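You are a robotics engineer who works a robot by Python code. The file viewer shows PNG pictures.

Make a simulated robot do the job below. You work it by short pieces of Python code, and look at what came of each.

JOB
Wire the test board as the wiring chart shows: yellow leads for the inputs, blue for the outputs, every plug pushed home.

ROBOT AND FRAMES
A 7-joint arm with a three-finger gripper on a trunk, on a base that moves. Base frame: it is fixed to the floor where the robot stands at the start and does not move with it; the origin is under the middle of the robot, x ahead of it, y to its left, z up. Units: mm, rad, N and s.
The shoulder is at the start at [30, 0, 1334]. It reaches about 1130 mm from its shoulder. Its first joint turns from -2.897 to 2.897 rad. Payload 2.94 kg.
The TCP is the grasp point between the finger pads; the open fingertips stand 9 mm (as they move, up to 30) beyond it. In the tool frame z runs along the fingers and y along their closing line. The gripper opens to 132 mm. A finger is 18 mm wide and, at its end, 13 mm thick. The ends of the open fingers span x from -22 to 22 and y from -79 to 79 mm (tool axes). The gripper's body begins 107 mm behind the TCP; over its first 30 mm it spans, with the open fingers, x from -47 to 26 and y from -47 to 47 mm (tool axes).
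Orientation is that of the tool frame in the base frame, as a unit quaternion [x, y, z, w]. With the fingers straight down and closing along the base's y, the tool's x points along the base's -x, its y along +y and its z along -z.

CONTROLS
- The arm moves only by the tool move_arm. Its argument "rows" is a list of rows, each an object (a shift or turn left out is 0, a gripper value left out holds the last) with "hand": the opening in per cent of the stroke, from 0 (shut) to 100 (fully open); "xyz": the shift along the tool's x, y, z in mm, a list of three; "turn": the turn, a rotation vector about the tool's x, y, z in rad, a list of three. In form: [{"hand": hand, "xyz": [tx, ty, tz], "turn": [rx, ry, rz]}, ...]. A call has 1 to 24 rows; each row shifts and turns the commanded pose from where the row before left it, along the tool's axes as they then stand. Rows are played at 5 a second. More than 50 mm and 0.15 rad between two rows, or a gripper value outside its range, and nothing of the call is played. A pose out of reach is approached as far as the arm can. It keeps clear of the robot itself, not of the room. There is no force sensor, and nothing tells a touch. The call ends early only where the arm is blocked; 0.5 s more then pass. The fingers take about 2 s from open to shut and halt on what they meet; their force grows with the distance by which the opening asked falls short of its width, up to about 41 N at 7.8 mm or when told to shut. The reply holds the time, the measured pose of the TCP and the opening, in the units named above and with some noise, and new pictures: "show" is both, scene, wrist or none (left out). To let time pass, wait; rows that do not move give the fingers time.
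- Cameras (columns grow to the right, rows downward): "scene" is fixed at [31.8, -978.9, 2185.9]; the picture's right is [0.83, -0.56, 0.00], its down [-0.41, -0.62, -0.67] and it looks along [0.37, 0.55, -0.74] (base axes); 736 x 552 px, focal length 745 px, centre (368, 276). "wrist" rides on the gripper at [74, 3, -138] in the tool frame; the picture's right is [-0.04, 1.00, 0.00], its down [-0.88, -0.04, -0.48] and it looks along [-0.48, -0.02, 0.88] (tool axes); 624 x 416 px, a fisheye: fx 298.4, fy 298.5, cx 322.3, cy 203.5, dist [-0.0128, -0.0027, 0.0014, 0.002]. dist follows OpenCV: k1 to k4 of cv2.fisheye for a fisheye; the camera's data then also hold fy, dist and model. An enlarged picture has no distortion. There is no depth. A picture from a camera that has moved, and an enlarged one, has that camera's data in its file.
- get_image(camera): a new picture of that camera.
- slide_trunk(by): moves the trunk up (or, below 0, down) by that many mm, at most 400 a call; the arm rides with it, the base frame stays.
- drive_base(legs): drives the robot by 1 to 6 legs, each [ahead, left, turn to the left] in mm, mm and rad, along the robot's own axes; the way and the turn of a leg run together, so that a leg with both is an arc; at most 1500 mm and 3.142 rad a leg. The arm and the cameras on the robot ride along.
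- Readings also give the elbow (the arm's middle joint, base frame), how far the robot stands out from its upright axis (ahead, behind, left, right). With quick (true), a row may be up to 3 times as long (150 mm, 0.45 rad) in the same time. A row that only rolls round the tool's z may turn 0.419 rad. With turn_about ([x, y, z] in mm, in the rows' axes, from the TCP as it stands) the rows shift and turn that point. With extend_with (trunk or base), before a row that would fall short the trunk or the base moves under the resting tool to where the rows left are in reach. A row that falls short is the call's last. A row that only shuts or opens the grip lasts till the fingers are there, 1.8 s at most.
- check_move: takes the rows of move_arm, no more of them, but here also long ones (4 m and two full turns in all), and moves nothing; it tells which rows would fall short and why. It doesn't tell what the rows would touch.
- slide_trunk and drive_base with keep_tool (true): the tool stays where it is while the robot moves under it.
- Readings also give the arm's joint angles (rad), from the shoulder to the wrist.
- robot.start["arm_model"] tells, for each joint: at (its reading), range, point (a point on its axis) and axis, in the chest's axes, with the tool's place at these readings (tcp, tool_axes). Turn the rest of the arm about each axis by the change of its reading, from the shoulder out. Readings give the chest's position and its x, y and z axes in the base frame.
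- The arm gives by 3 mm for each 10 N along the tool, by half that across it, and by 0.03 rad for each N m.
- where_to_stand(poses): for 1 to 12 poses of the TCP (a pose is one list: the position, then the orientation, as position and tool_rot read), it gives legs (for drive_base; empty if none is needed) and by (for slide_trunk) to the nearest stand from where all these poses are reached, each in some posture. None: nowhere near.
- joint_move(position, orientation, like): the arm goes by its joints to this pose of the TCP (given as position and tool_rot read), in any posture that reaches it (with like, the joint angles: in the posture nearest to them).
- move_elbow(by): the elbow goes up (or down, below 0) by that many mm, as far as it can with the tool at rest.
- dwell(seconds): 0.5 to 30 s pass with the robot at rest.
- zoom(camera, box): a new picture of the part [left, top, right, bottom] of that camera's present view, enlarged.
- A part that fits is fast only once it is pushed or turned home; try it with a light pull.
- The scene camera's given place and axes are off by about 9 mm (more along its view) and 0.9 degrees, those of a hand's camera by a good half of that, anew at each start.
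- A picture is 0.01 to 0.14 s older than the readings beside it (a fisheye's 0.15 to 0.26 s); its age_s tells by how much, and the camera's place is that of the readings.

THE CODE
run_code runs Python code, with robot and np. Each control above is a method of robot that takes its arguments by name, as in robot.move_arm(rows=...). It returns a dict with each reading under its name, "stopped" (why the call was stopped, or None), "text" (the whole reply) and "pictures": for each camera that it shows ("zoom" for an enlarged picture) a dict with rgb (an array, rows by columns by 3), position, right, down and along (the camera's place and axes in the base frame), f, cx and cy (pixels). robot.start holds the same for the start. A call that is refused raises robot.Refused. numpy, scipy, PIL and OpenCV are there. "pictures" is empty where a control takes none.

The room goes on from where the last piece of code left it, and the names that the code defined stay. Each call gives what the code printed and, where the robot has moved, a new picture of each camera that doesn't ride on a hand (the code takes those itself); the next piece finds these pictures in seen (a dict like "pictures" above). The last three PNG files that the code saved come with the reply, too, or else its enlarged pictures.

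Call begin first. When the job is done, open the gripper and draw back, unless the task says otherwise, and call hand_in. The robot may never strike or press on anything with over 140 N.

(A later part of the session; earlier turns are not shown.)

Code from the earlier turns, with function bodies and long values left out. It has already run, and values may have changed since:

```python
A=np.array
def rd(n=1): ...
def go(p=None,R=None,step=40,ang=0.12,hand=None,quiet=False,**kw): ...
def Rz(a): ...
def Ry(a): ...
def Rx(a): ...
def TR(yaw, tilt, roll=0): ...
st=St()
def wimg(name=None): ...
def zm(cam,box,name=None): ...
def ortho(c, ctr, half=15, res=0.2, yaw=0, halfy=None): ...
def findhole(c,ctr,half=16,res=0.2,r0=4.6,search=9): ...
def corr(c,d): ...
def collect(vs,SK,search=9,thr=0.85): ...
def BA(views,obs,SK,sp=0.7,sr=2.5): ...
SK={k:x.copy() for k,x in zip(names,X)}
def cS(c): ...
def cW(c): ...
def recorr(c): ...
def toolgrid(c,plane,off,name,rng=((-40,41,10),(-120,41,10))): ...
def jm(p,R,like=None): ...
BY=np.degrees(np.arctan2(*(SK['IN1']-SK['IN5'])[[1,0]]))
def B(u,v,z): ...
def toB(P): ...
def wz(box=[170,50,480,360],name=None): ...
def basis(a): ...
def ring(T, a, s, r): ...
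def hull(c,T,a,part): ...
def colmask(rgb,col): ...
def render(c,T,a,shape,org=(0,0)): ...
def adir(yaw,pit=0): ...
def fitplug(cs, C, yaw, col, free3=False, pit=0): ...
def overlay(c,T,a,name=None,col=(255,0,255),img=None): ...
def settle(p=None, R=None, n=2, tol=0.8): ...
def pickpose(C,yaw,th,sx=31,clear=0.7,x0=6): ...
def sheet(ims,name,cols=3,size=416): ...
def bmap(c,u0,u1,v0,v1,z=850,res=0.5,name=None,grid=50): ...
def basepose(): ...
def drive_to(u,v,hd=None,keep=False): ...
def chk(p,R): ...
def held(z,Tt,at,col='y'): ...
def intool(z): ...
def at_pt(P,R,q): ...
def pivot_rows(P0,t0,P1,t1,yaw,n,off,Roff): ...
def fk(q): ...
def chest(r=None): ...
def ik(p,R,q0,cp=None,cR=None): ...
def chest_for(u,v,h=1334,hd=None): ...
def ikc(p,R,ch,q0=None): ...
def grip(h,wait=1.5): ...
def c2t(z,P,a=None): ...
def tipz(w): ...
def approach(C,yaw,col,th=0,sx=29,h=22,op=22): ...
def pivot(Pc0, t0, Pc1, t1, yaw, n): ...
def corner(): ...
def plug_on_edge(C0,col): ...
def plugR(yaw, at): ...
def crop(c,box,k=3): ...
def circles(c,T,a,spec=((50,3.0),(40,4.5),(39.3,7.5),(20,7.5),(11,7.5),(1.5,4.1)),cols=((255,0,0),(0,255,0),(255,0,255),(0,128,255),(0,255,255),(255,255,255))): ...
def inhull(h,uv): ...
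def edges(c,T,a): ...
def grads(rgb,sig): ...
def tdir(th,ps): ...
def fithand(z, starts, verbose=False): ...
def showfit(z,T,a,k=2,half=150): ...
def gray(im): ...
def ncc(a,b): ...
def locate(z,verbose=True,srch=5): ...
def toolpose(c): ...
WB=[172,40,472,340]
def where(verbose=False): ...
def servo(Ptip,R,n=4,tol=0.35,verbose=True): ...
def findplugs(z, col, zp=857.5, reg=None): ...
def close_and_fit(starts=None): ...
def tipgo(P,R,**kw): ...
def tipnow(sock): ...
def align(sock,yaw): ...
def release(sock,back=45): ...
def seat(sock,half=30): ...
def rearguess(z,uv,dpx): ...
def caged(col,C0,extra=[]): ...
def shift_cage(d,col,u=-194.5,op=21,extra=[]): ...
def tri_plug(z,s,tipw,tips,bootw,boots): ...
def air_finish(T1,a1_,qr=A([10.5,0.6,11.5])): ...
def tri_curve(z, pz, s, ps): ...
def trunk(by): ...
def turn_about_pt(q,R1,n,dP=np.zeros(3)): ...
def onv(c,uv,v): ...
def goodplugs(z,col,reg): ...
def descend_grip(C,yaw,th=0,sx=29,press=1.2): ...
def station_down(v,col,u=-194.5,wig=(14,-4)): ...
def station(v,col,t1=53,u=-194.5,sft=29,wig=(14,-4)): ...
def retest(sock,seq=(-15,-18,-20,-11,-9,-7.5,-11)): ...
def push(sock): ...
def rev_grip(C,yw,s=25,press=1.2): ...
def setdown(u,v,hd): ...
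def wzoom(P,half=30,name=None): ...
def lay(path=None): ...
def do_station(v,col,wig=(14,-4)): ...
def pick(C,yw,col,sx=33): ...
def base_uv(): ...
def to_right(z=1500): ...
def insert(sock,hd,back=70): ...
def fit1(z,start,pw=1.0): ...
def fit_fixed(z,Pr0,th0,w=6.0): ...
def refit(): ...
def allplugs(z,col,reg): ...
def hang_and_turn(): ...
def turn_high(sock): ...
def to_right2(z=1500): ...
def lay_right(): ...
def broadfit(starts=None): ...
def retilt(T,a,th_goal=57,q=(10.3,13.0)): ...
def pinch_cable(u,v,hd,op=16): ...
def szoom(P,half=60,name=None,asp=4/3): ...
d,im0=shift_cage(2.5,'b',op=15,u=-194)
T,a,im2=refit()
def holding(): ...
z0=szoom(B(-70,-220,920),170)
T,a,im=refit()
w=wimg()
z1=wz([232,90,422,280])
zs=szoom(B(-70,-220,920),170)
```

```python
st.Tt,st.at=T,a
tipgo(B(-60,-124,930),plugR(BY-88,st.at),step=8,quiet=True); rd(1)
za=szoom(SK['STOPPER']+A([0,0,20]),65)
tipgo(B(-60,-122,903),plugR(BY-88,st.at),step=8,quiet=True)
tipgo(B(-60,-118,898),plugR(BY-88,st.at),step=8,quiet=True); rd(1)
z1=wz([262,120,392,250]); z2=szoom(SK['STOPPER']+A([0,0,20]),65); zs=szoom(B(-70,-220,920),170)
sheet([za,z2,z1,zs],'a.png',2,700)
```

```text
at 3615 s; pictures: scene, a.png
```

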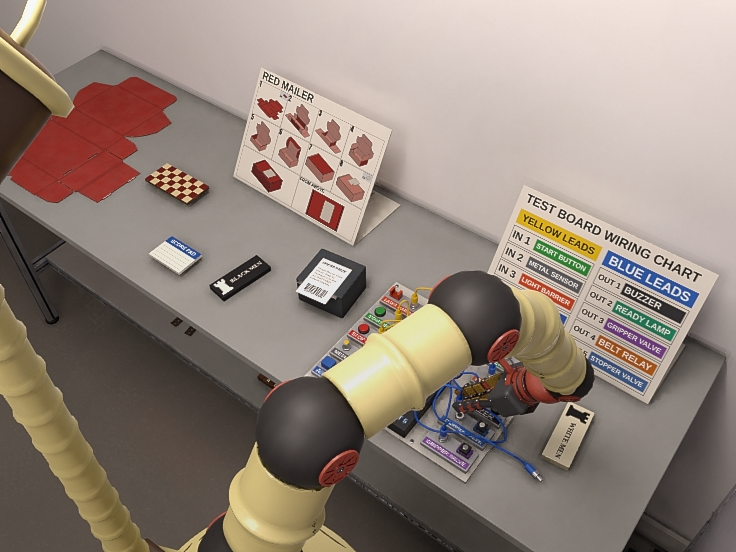

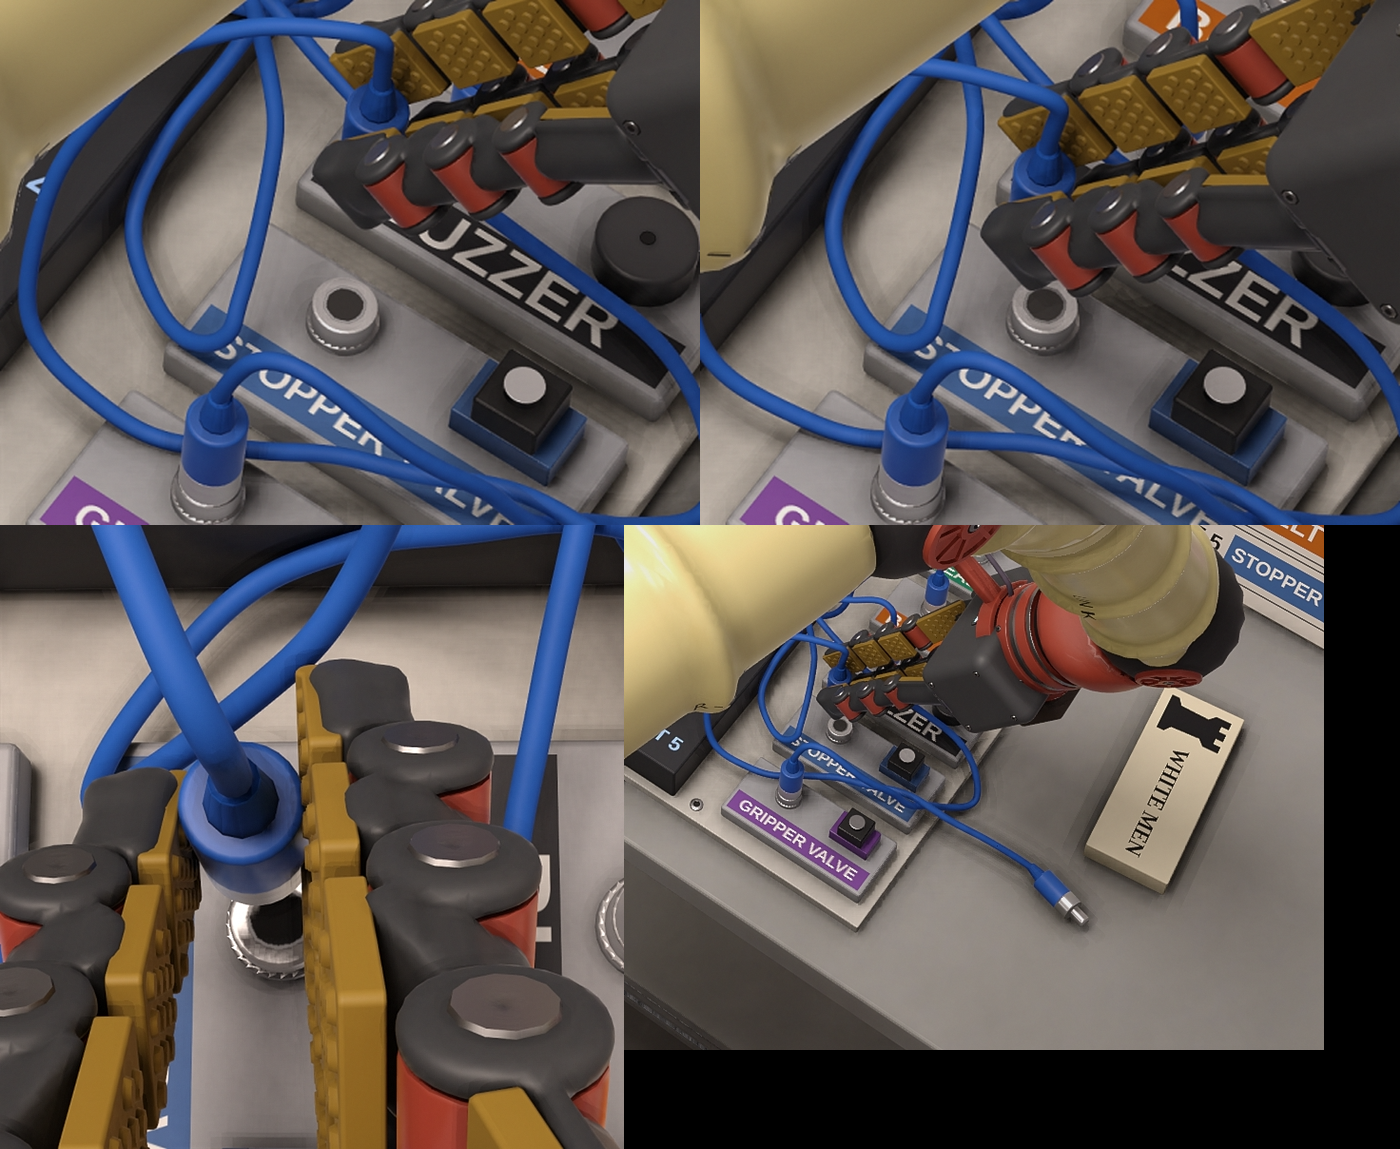

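```python
tipgo(B(-60,-118,898),plugR(BY-78,st.at),step=8,quiet=True)
im=align('STOPPER',BY-78)
ok=push('STOPPER'); print(ok)
z3=szoom(SK['STOPPER']+A([0,0,20]),45); z1=wz([262,120,392,250])
sheet([im,z1,z3],'a.png',3,560)
```

```text
kept depth: score -71.8 rear [10.56  0.55 12.2 ] theta 52.9 psi 1.4 tip [-13.58   1.55  44.08]
aligned [-0.13 -0.29 -0.02]
[(0, [-0.5, -0.4, 0.4]), (-3, [0.0, -0.2, -2.6]), (-6, [-0.0, -0.1, -4.5]), (-9, [-0.0, -0.1, -5.6]), (-12, [0.0, -0.1, -9.0]), (-15, [0.0, -0.1, -11.1]), (-18, [0.0, -0.1, -11.1])]
kept depth: score -72.3 rear [10.56  0.54 12.2 ] theta 52.8 psi 1.5 tip [-13.63   1.59  44.04]
home -11.1, under pull -11.1, pushed again -11.1, rest -11.1, slip 0.0
True
at 3633 s; pictures: scene, a.png
```

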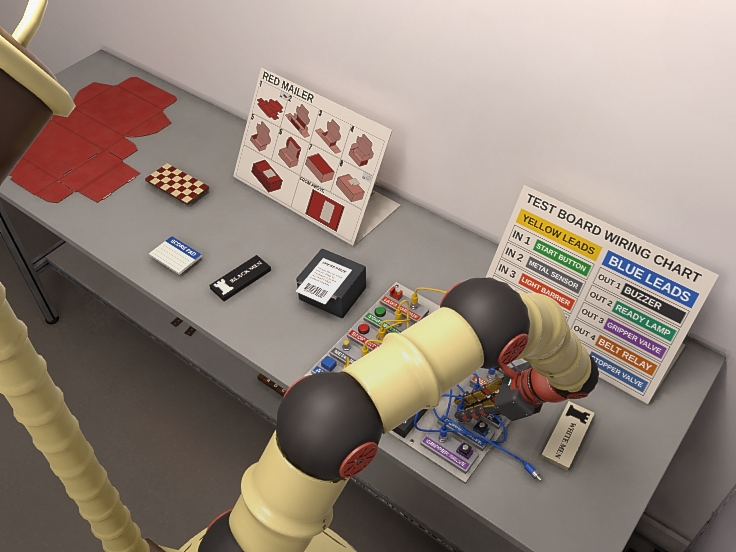

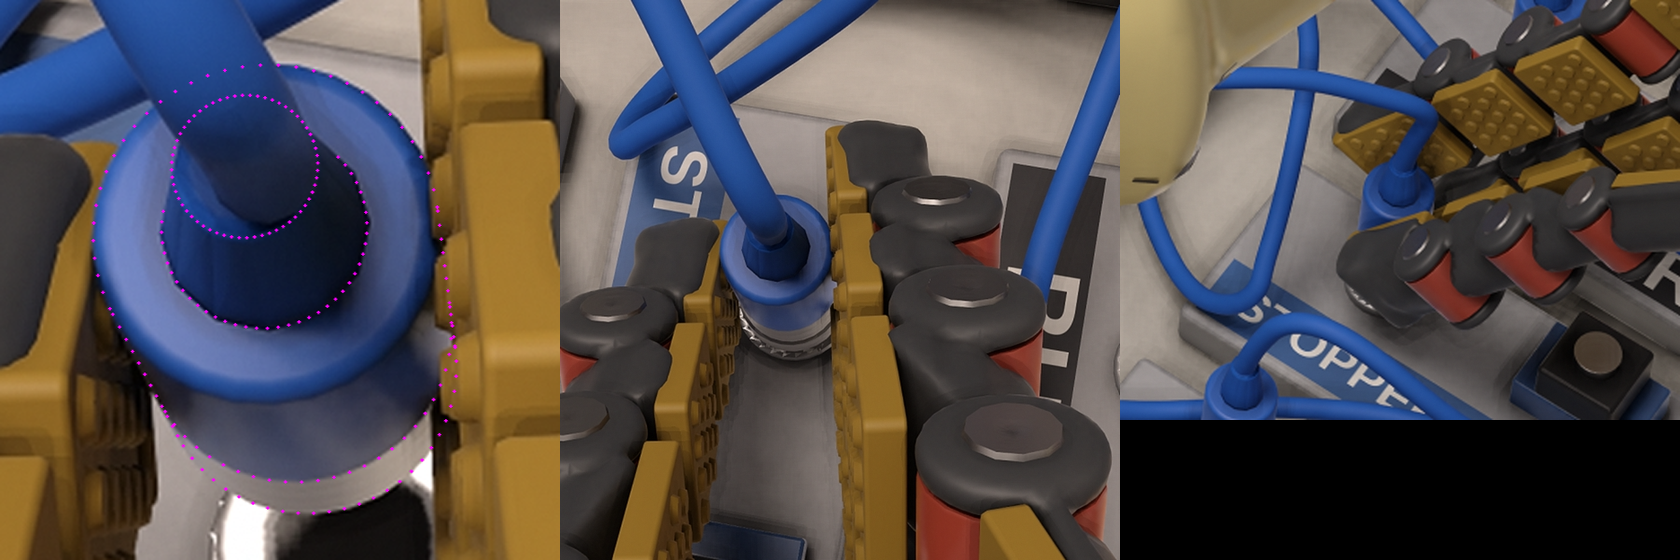

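```python
release('STOPPER',70)
go(st.p+A([0,0,50]),step=15,quiet=True)
go(B(-90,-270,1090),TR(BY-100,-20),step=20,quiet=True); rd(2)
zw=wz([172,0,472,300]); zs=szoom(B(-90,-170,900),130)
P=allplugs(zs,'b',(-150,-40,-350,-250))
zs2=szoom(B(-95,-160,900),60)
sheet([zw,zs,zs2],'a.png',3,680)
```

```text
plug [ -67.59 -283.17  857.5 ] yaw(B) -106.4 -366
at 3641 s; pictures: scene, a.png
```

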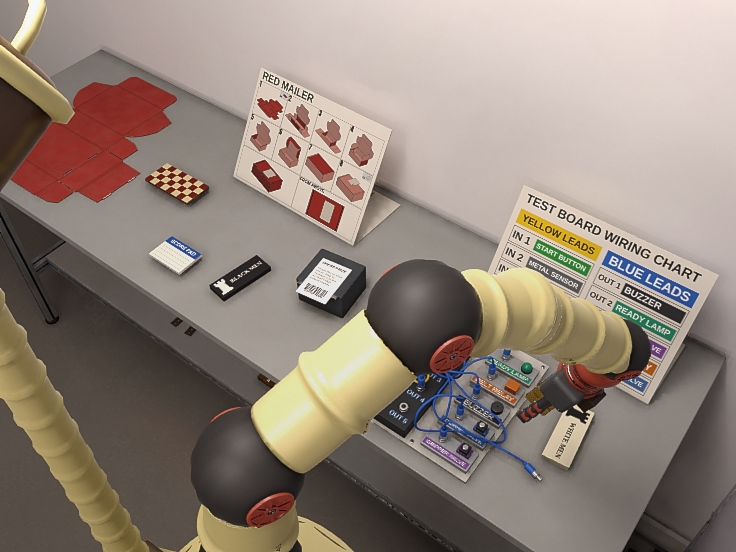

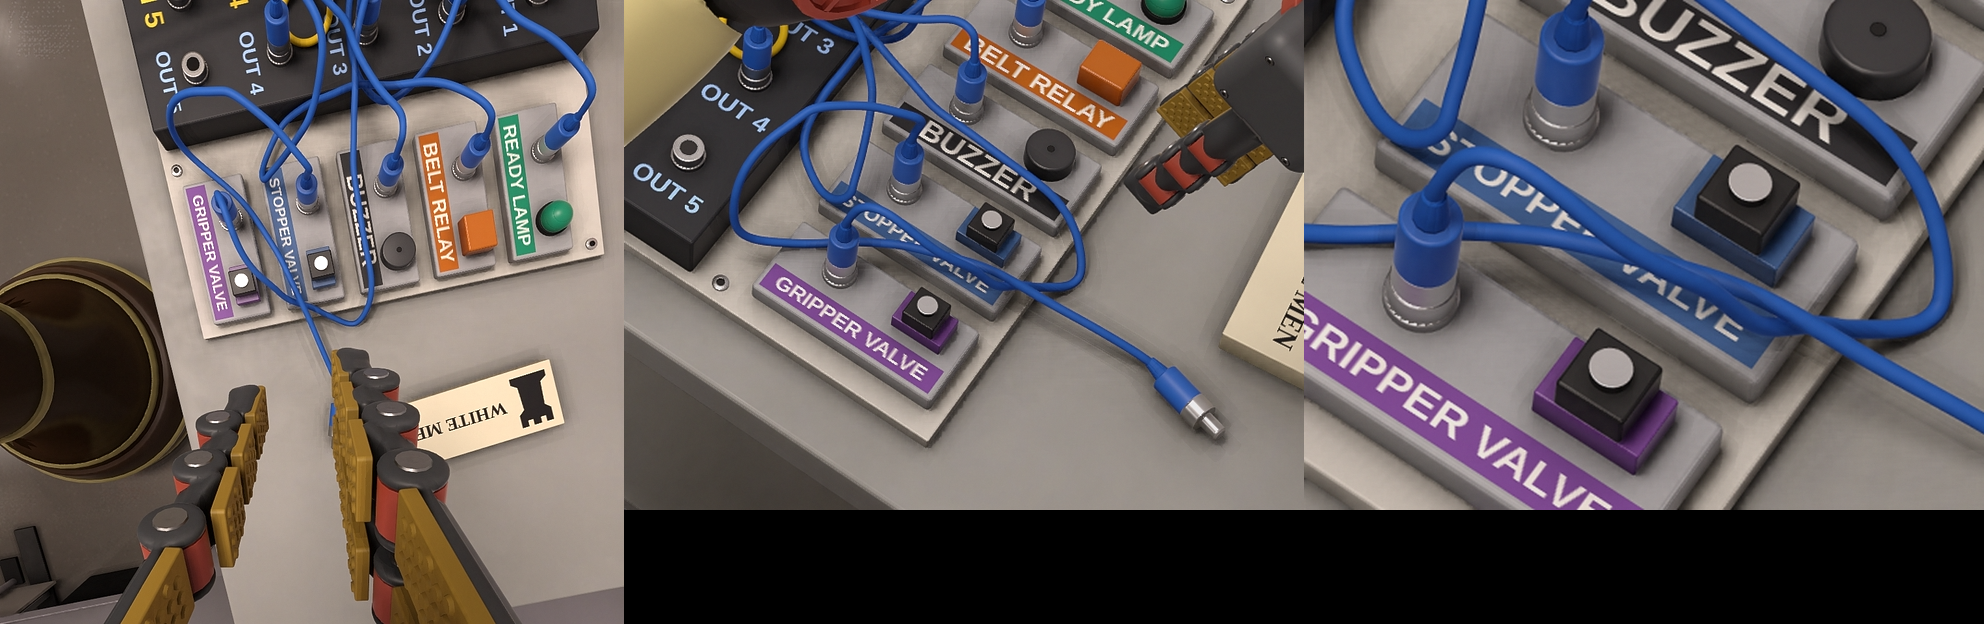

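```python
go(B(-72,-285,1000),TR(BY-106,0),step=20,quiet=True); rd(2)
z=wz(WB); P=allplugs(z,'b',(-120,-30,-330,-240))
ok,im=pick(P[0][0],P[0][1],'b'); print(ok, st.last['joint angles'])
z=wz(WB)
sheet([im,z],'a.png',2,600)
```

```text
plug [ -68.93 -283.26  857.5 ] yaw(B) -106.1 -385
refit [ -67.57 -283.87  857.5 ] -105.8 shift [ 1.48 -0.15  0.  ] -376 q [0.3, 0.417, 0.801, 1.405, 0.003, 0.511, 1.567]
grip err [-0.38  0.28  0.7 ] [ 2.12 -0.32 -0.1 ] opening 14.7 lifted 14.7
True [0.3, 0.449, 0.805, 1.386, 0.0, 0.501, 1.573]
at 3660 s; pictures: scene, a.png
```

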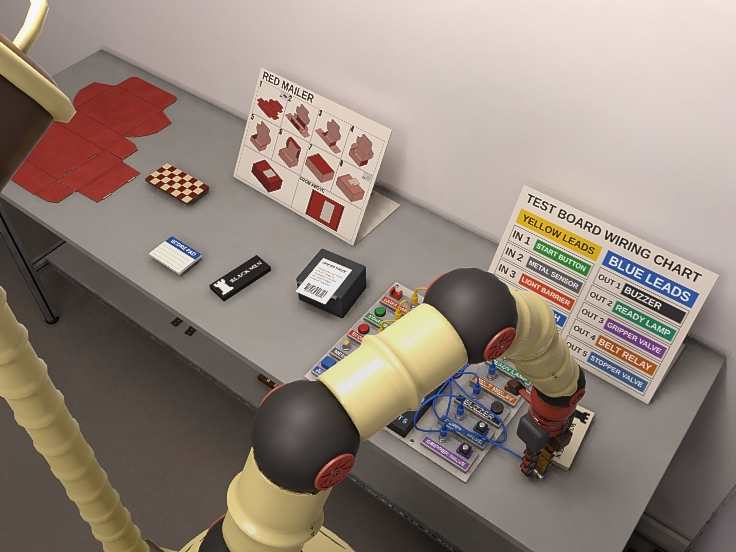

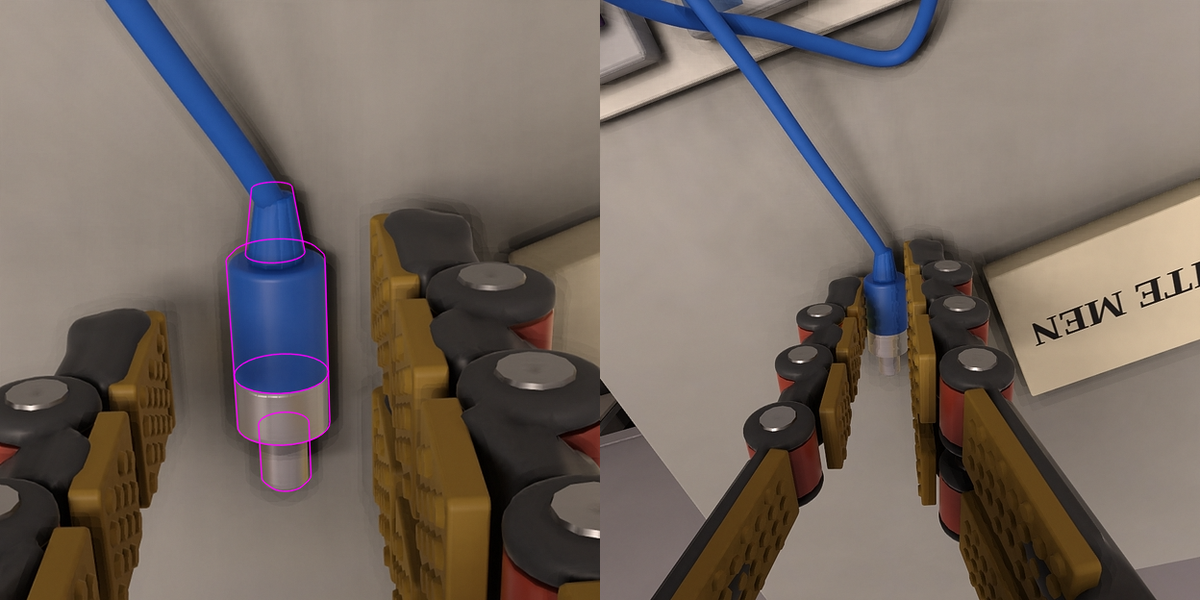

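```python
go(st.p+A([0,0,70]),step=12,quiet=True)
go(B(-20,-280,1080),TR(BY-80,0),step=12,quiet=True); holding()
z0=szoom(B(-60,-170,950),150)
go(B(10,-240,1210),TR(BY-40,0),step=12,quiet=True); holding()
go(B(20,-230,1235),TR(BY+30,0),step=12,ang=0.1,quiet=True)
go(B(10,-245,1235),TR(BY+98,0),step=12,ang=0.1,quiet=True); holding(); print(st.last['joint angles'])
w=wimg(); z2=szoom(B(-40,-190,1020),220); sheet([z0,w,z2],'a.png',3,660)
```

```text
[0.201, 0.236, 0.45, 1.288, 0.005, 1.162, -1.894]
at 3676 s; pictures: scene, a.png
```

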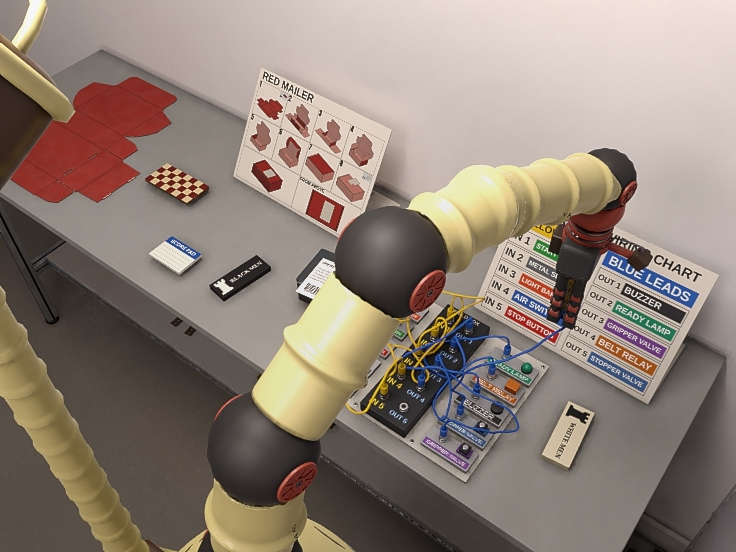

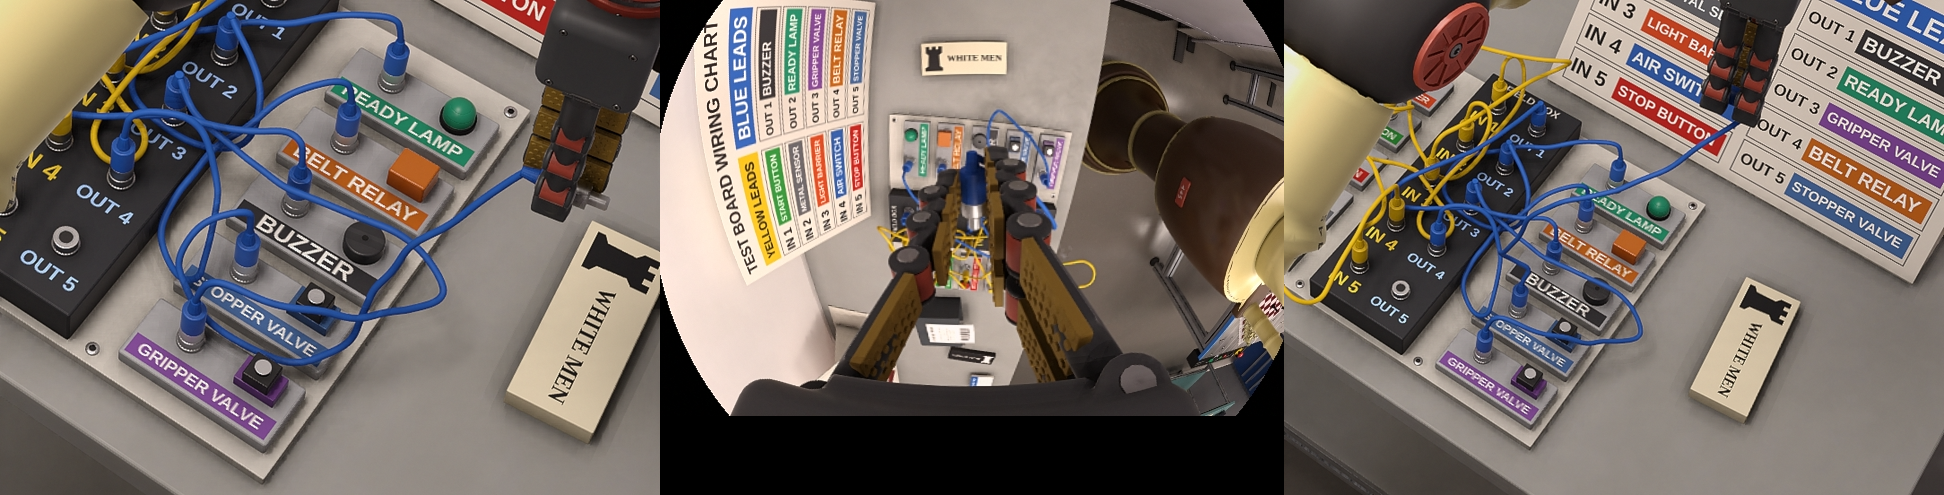

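```python
for u,v,z,h in [(50,-310,1160,92),(60,-335,1070,92)]:
    go(B(u,v,z),TR(BY+h,0),step=10,quiet=True)
holding(); z0=szoom(B(-40,-200,950),170)
for u,v,z,h in [(10,-320,1010,95),(-60,-300,975,100)]:
    go(B(u,v,z),TR(BY+h,0),step=10,quiet=True)
holding(); w0=wimg()
for u,v,z,h in [(-135,-275,945,105),(-195,-240,912,100)]:
    go(B(u,v,z),TR(BY+h,0),step=10,quiet=True)
print(rd(1)[2],st.last['joint angles'])
zb=szoom(B(-90,-200,900),140); w=wimg()
sheet([z0,w0,w,zb],'a.png',2,700)
```

```text
14.7 [0.272, 0.166, 0.897, 1.754, -0.002, 0.319, -2.002]
at 3693 s; pictures: scene, a.png
```

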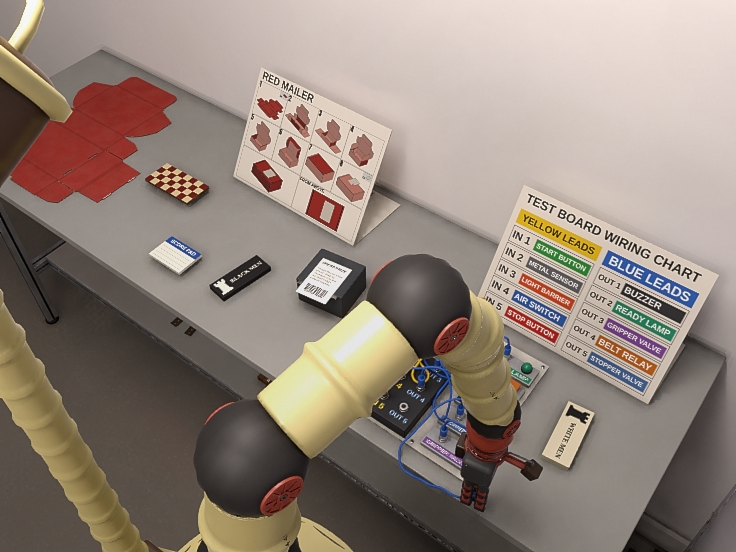

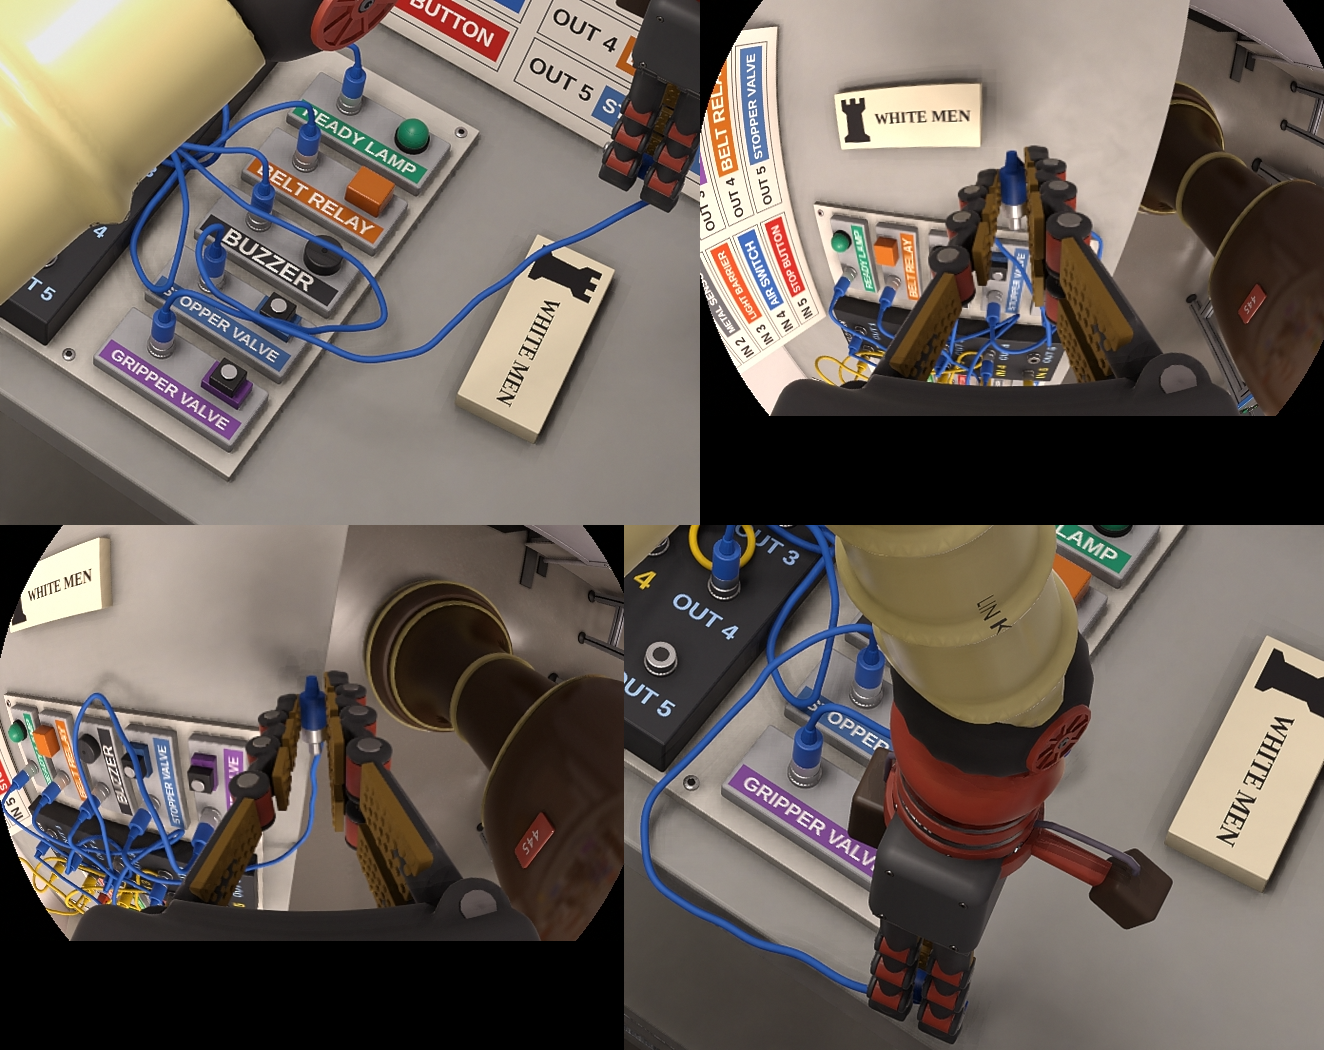

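```python
for u,v,z,h in [(-150,-290,1000,100),(-50,-350,1050,100),(50,-350,1040,105)]:
    go(B(u,v,z),TR(BY+h,0),step=10,quiet=True)
holding(); z0=szoom(B(-40,-200,930),170)
for u,v,z,h in [(100,-290,1000,105),(90,-230,995,110)]:
    go(B(u,v,z),TR(BY+h,0),step=10,quiet=True)
holding(); z1=szoom(B(-40,-200,930),170); w=wimg()
sheet([z0,z1,w],'a.png',3,660)
```

```text
at 3708 s; pictures: scene, a.png
```

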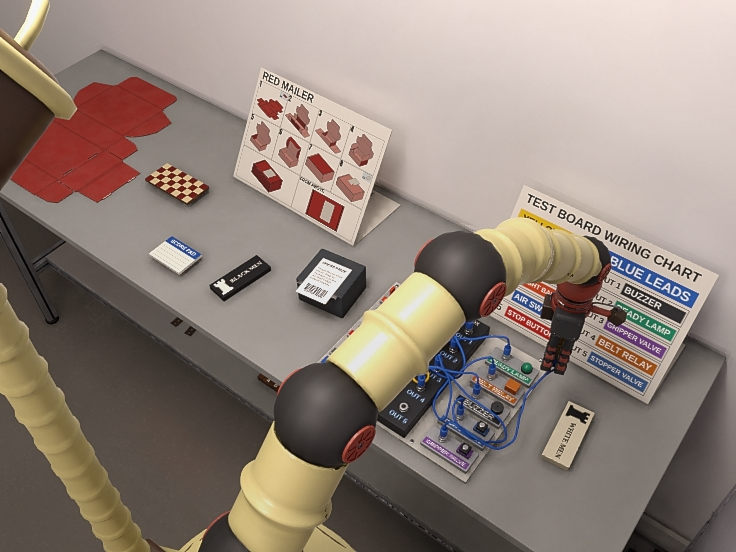

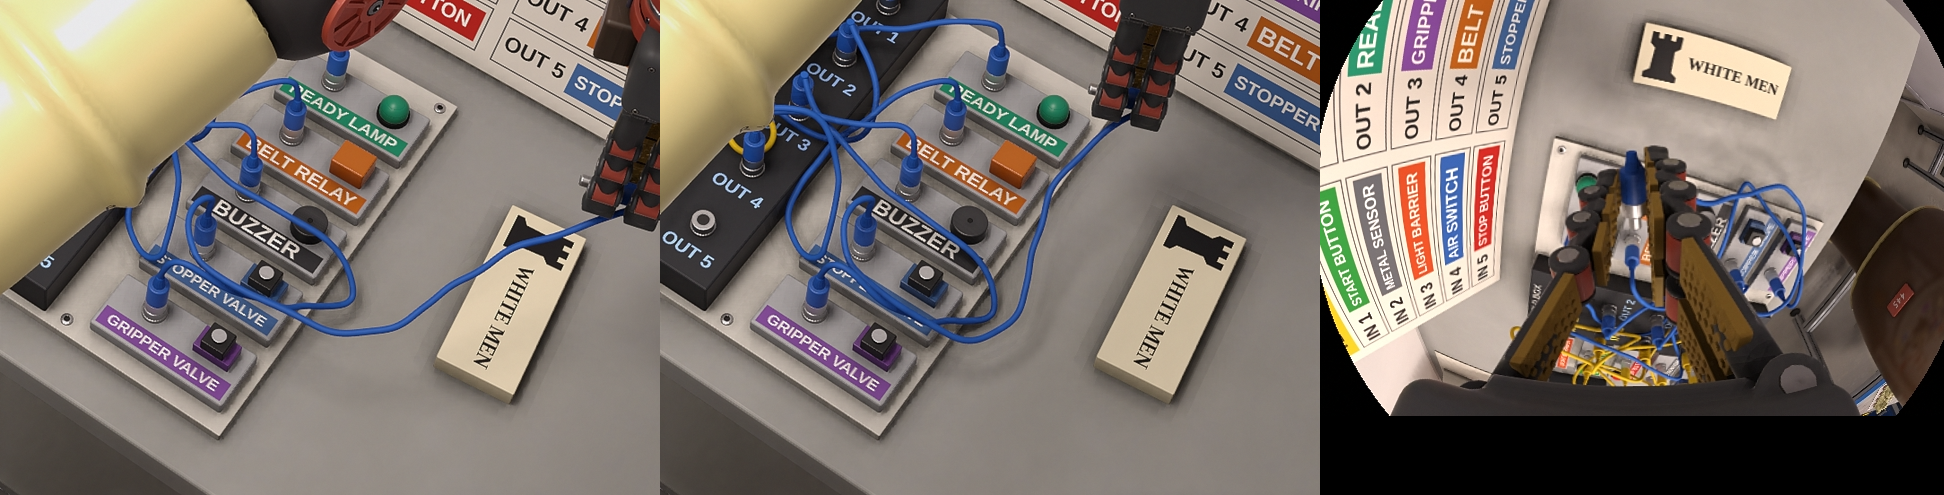

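```python
for u,v,z,h in [(50,-165,1015,112),(-30,-135,1020,112),(-110,-130,1015,110)]:
    go(B(u,v,z),TR(BY+h,0),step=10,quiet=True)
holding(); z0=szoom(B(-90,-200,930),150); w0=wimg()
for u,v,z,h in [(-190,-145,985,105),(-200,-165,930,98)]:
    go(B(u,v,z),TR(BY+h,0),step=10,quiet=True)
holding(); z1=szoom(B(-90,-200,930),150); w=wimg(); print(st.last['joint angles'])
sheet([z0,w0,z1,w],'a.png',2,700)
```

```text
[0.098, 0.113, 0.88, 1.819, 0.0, 0.325, -1.791]
at 3721 s; pictures: scene, a.png
```

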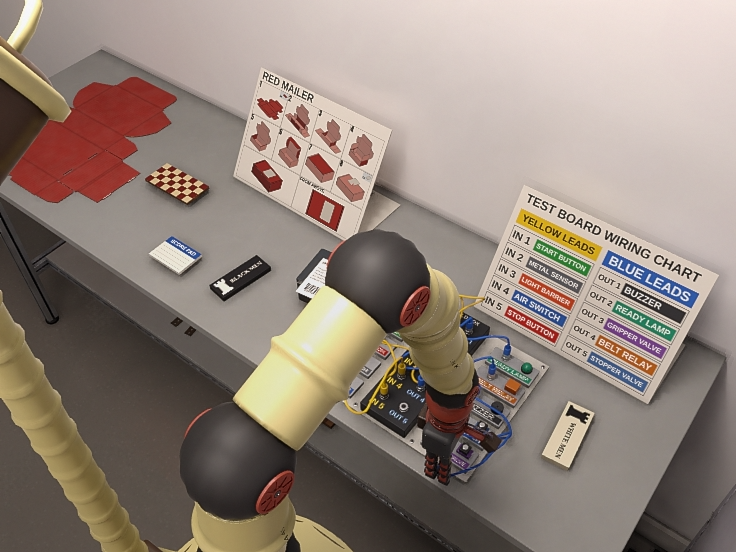

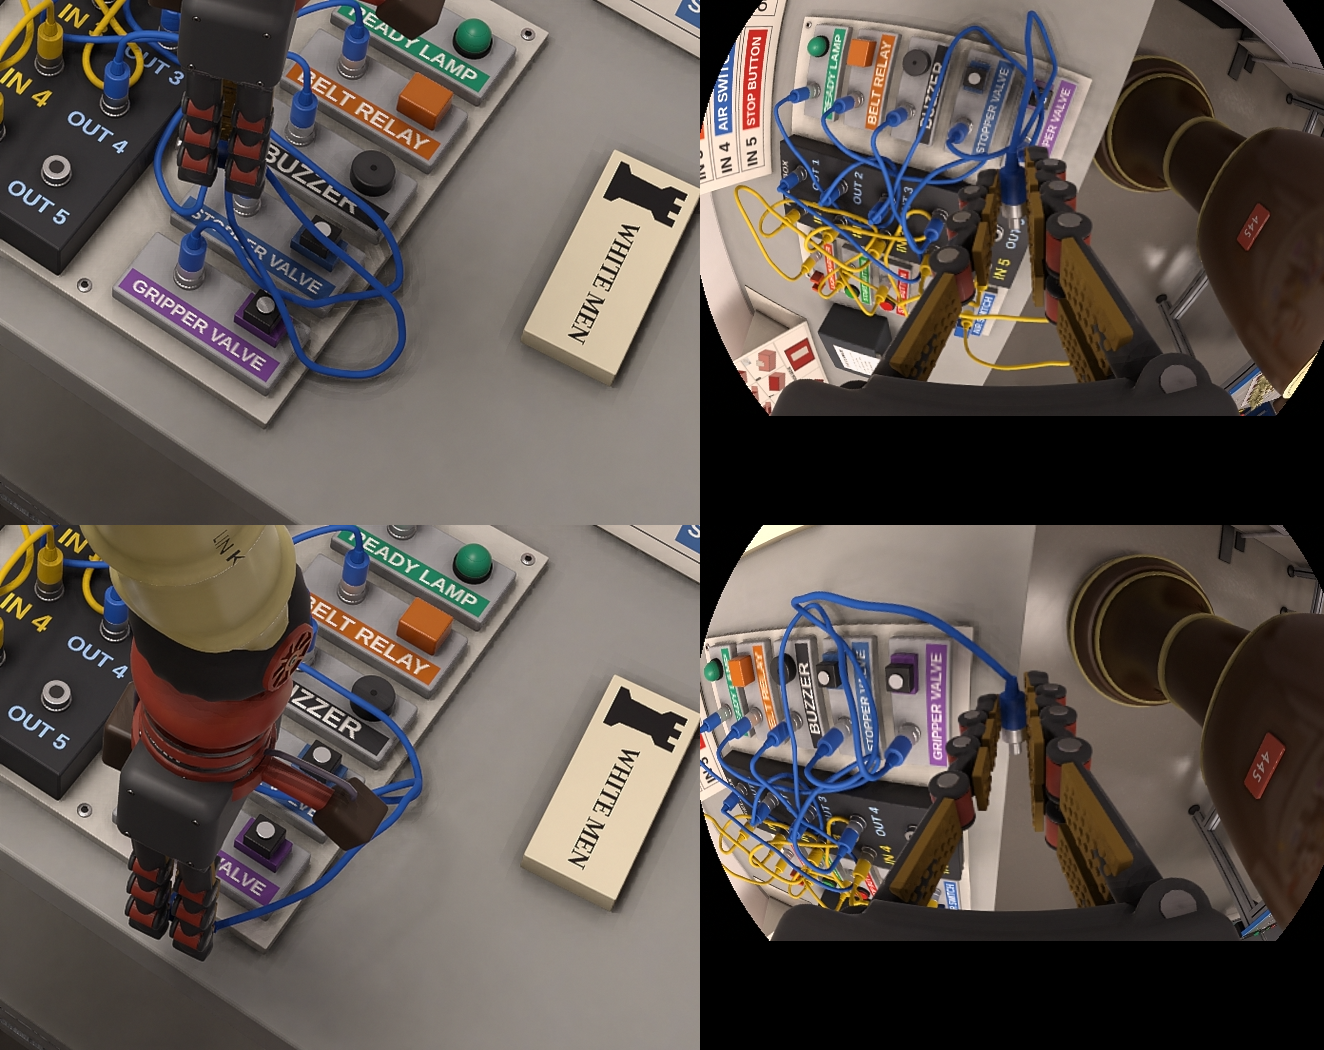

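```python
go(B(-194,-186,903),TR(BY+92,0),step=8,quiet=True); rd(1)
dz=1150-st.last['chest position'][2]
if dz<-20: r=robot.slide_trunk(by=float(dz),keep_tool=True); print(r['stopped'])
print(toB(rd(2)[0]),toB(st.p),st.last['joint angles'])
w=wimg()
d,ims=do_station(-196,'b',wig=(-3,2))
sheet([w]+ims,'a.png',3,520)
```

```text
None
[-193.74 -185.31  903.4 ] [-194. -186.  903.] [0.147, -0.066, 0.876, 1.815, 0.0, 0.51, -1.731]
corner [-194.63 -196.44  850.31]
open 18.5
plug [-195.08 -189.1   857.5 ] 82.8 -346 tool [ 2.61  1.41 20.71] [-0.99 -0.12  0.  ] s_foot 36.2
corner [-195.61 -187.55  851.86] [0.63, 0.302, 0.974, 1.443, 0.787, 1.201, -2.773]
in hand: score -67.1 rear [ 8.27  3.26 16.6 ] theta 53.2 psi -17.0 tip [-14.62  -8.46  47.23] s_corner 10.3
shift forward by 3.3
at 3741 s; pictures: scene, a.png
```

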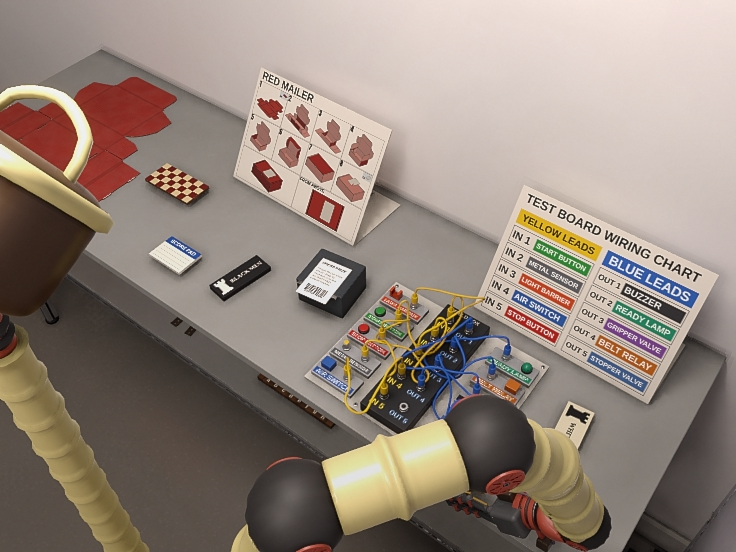

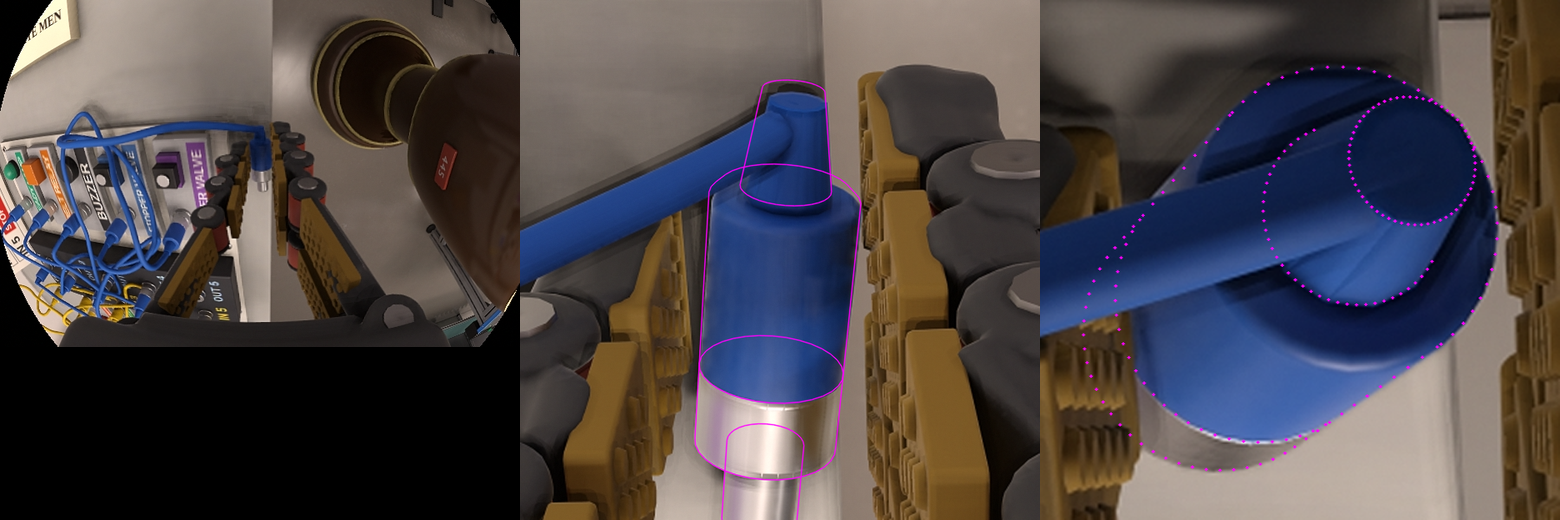

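```python
d,im=shift_cage(4.0,'b',op=16.5,u=-192.5,extra=[(A([10,2.5,14.]),53,-14),(A([10,3.5,14.]),53,-24)])
w=wz([262,120,392,250])
sheet([im,w],'a.png',2,600)
```

```text
[-190.92 -183.7   850.98]
in hand: score -72.9 rear [11.14  4.48 12.11] theta 53.5 psi -12.5 tip [-12.06  -4.19  43.52] s_corner 6.2
shift forward by -2.0
at 3745 s; pictures: scene, a.png
```

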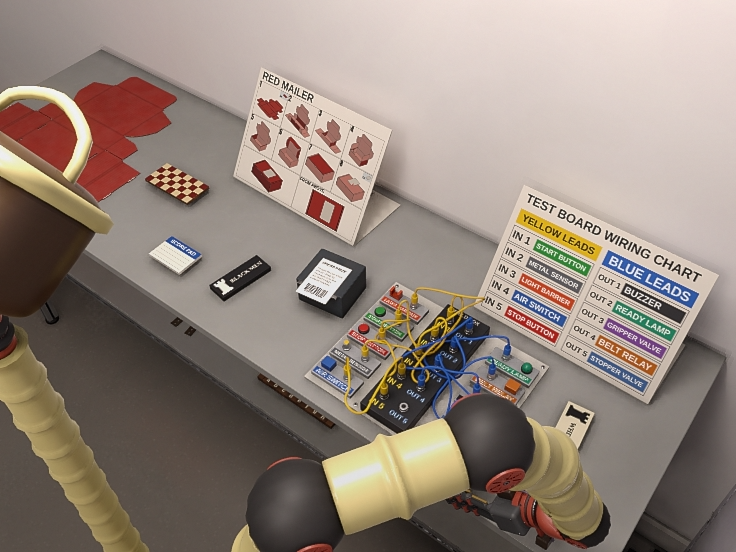

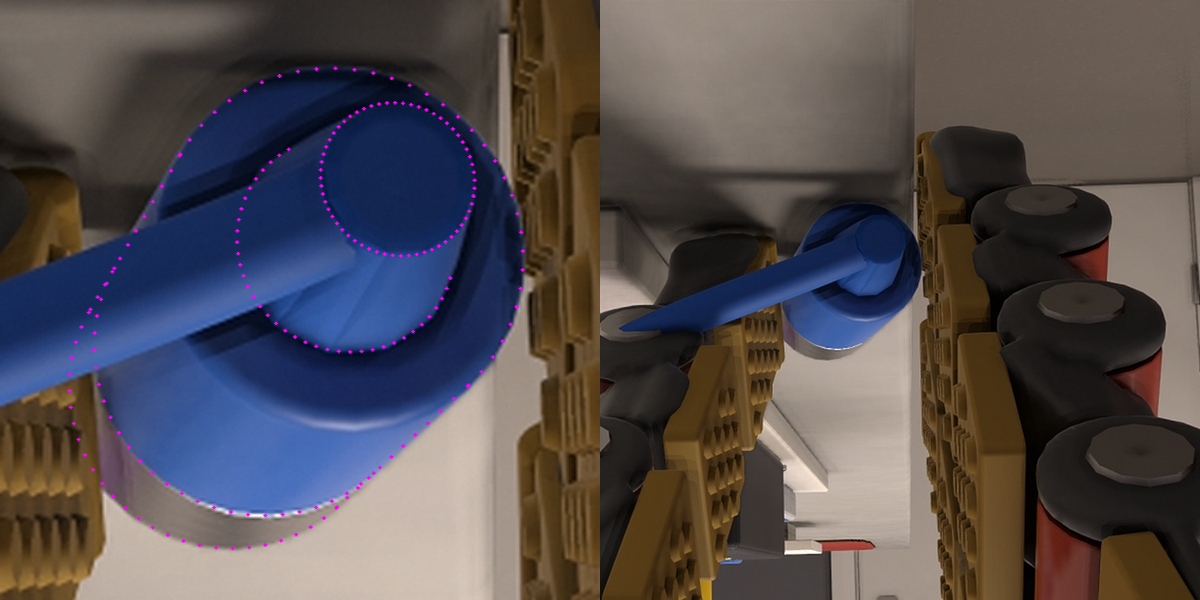

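```python
go(st.p+Rz(BY)@A([-3.2,-0.7,-0.7]),quiet=True); print(toB(corner()))
im=close_and_fit()
go(st.p+A([0,0,15]),step=4,quiet=True); robot.dwell(seconds=2); print(rd(2)[2]); T,a,im2=refit()
sheet([im,im2],'a.png',2,520)
```

```text
[-193.09 -184.6   850.59]
closed 14.6 lifted 14.6
in hand: score -73.4 rear [11.8   0.92 10.44] theta 53.7 psi -0.1 tip [-11.88   0.87  42.68] s_corner 5.6
14.6
kept depth: score -70.9 rear [11.78  0.88 10.53] theta 53.8 psi -0.0 tip [-11.85   0.88  42.8 ]
at 3755 s; pictures: scene, a.png
```

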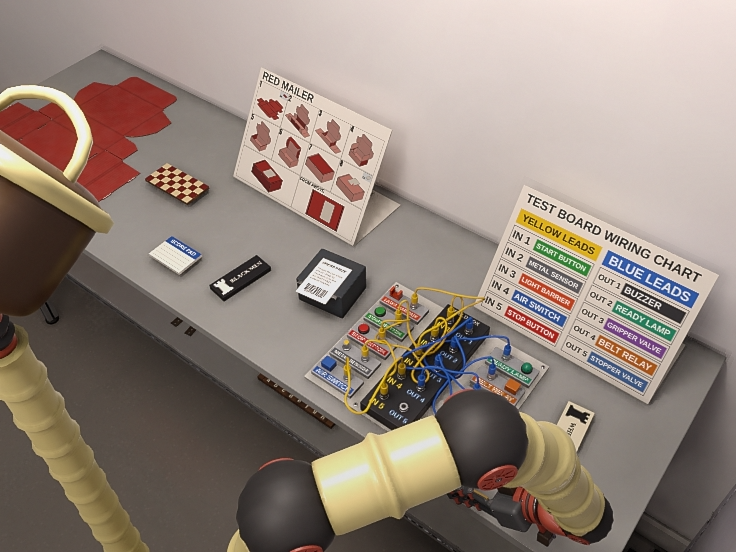

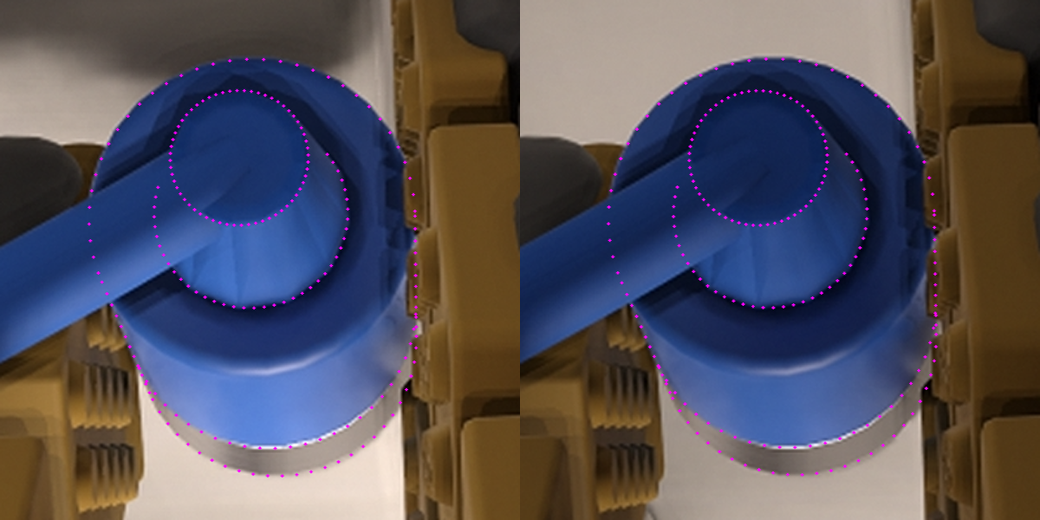

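```python
go(st.p+A([0,0,50]),step=12,quiet=True); holding()
tipgo(B(-175,-150,990),TR(BY+90,25),step=12,quiet=True); holding()
tipgo(B(-170,-100,1030),TR(BY+100,-15),step=12,quiet=True); holding(); print(st.last['joint angles'])
tipgo(B(-150,-55,1030),plugR(BY+135,st.at),step=10,ang=0.08,quiet=True); holding(); print(st.last['joint angles'])
w0=wimg()
tipgo(B(-125,-30,1000),plugR(BY+170,st.at),step=10,ang=0.08); holding(); print(st.last['joint angles'],st.stopped)
T,a,im=refit(); w=wimg(); z2=szoom(B(-130,-60,970),170)
sheet([w0,w,im,z2],'a.png',2,700)
```

```text
[-0.216, -0.255, 0.735, 1.733, -0.319, 0.967, -1.318]
[-0.525, -0.36, 0.838, 1.845, -0.864, 0.855, -1.21]
go [ 509.9  -345.61 1041.43] err [-0.    2.61  1.77] rot err mrad [-6. -1.  2.] open 14.6 q [-0.387, -0.436, 0.862, 1.993, -1.115, 0.374, -1.571]
[-0.387, -0.436, 0.862, 1.993, -1.115, 0.374, -1.573] False
kept depth: score -78.7 rear [12.    0.79 10.49] theta 53.3 psi 0.4 tip [-11.92   1.08  42.55]
at 3769 s; pictures: scene, a.png
```

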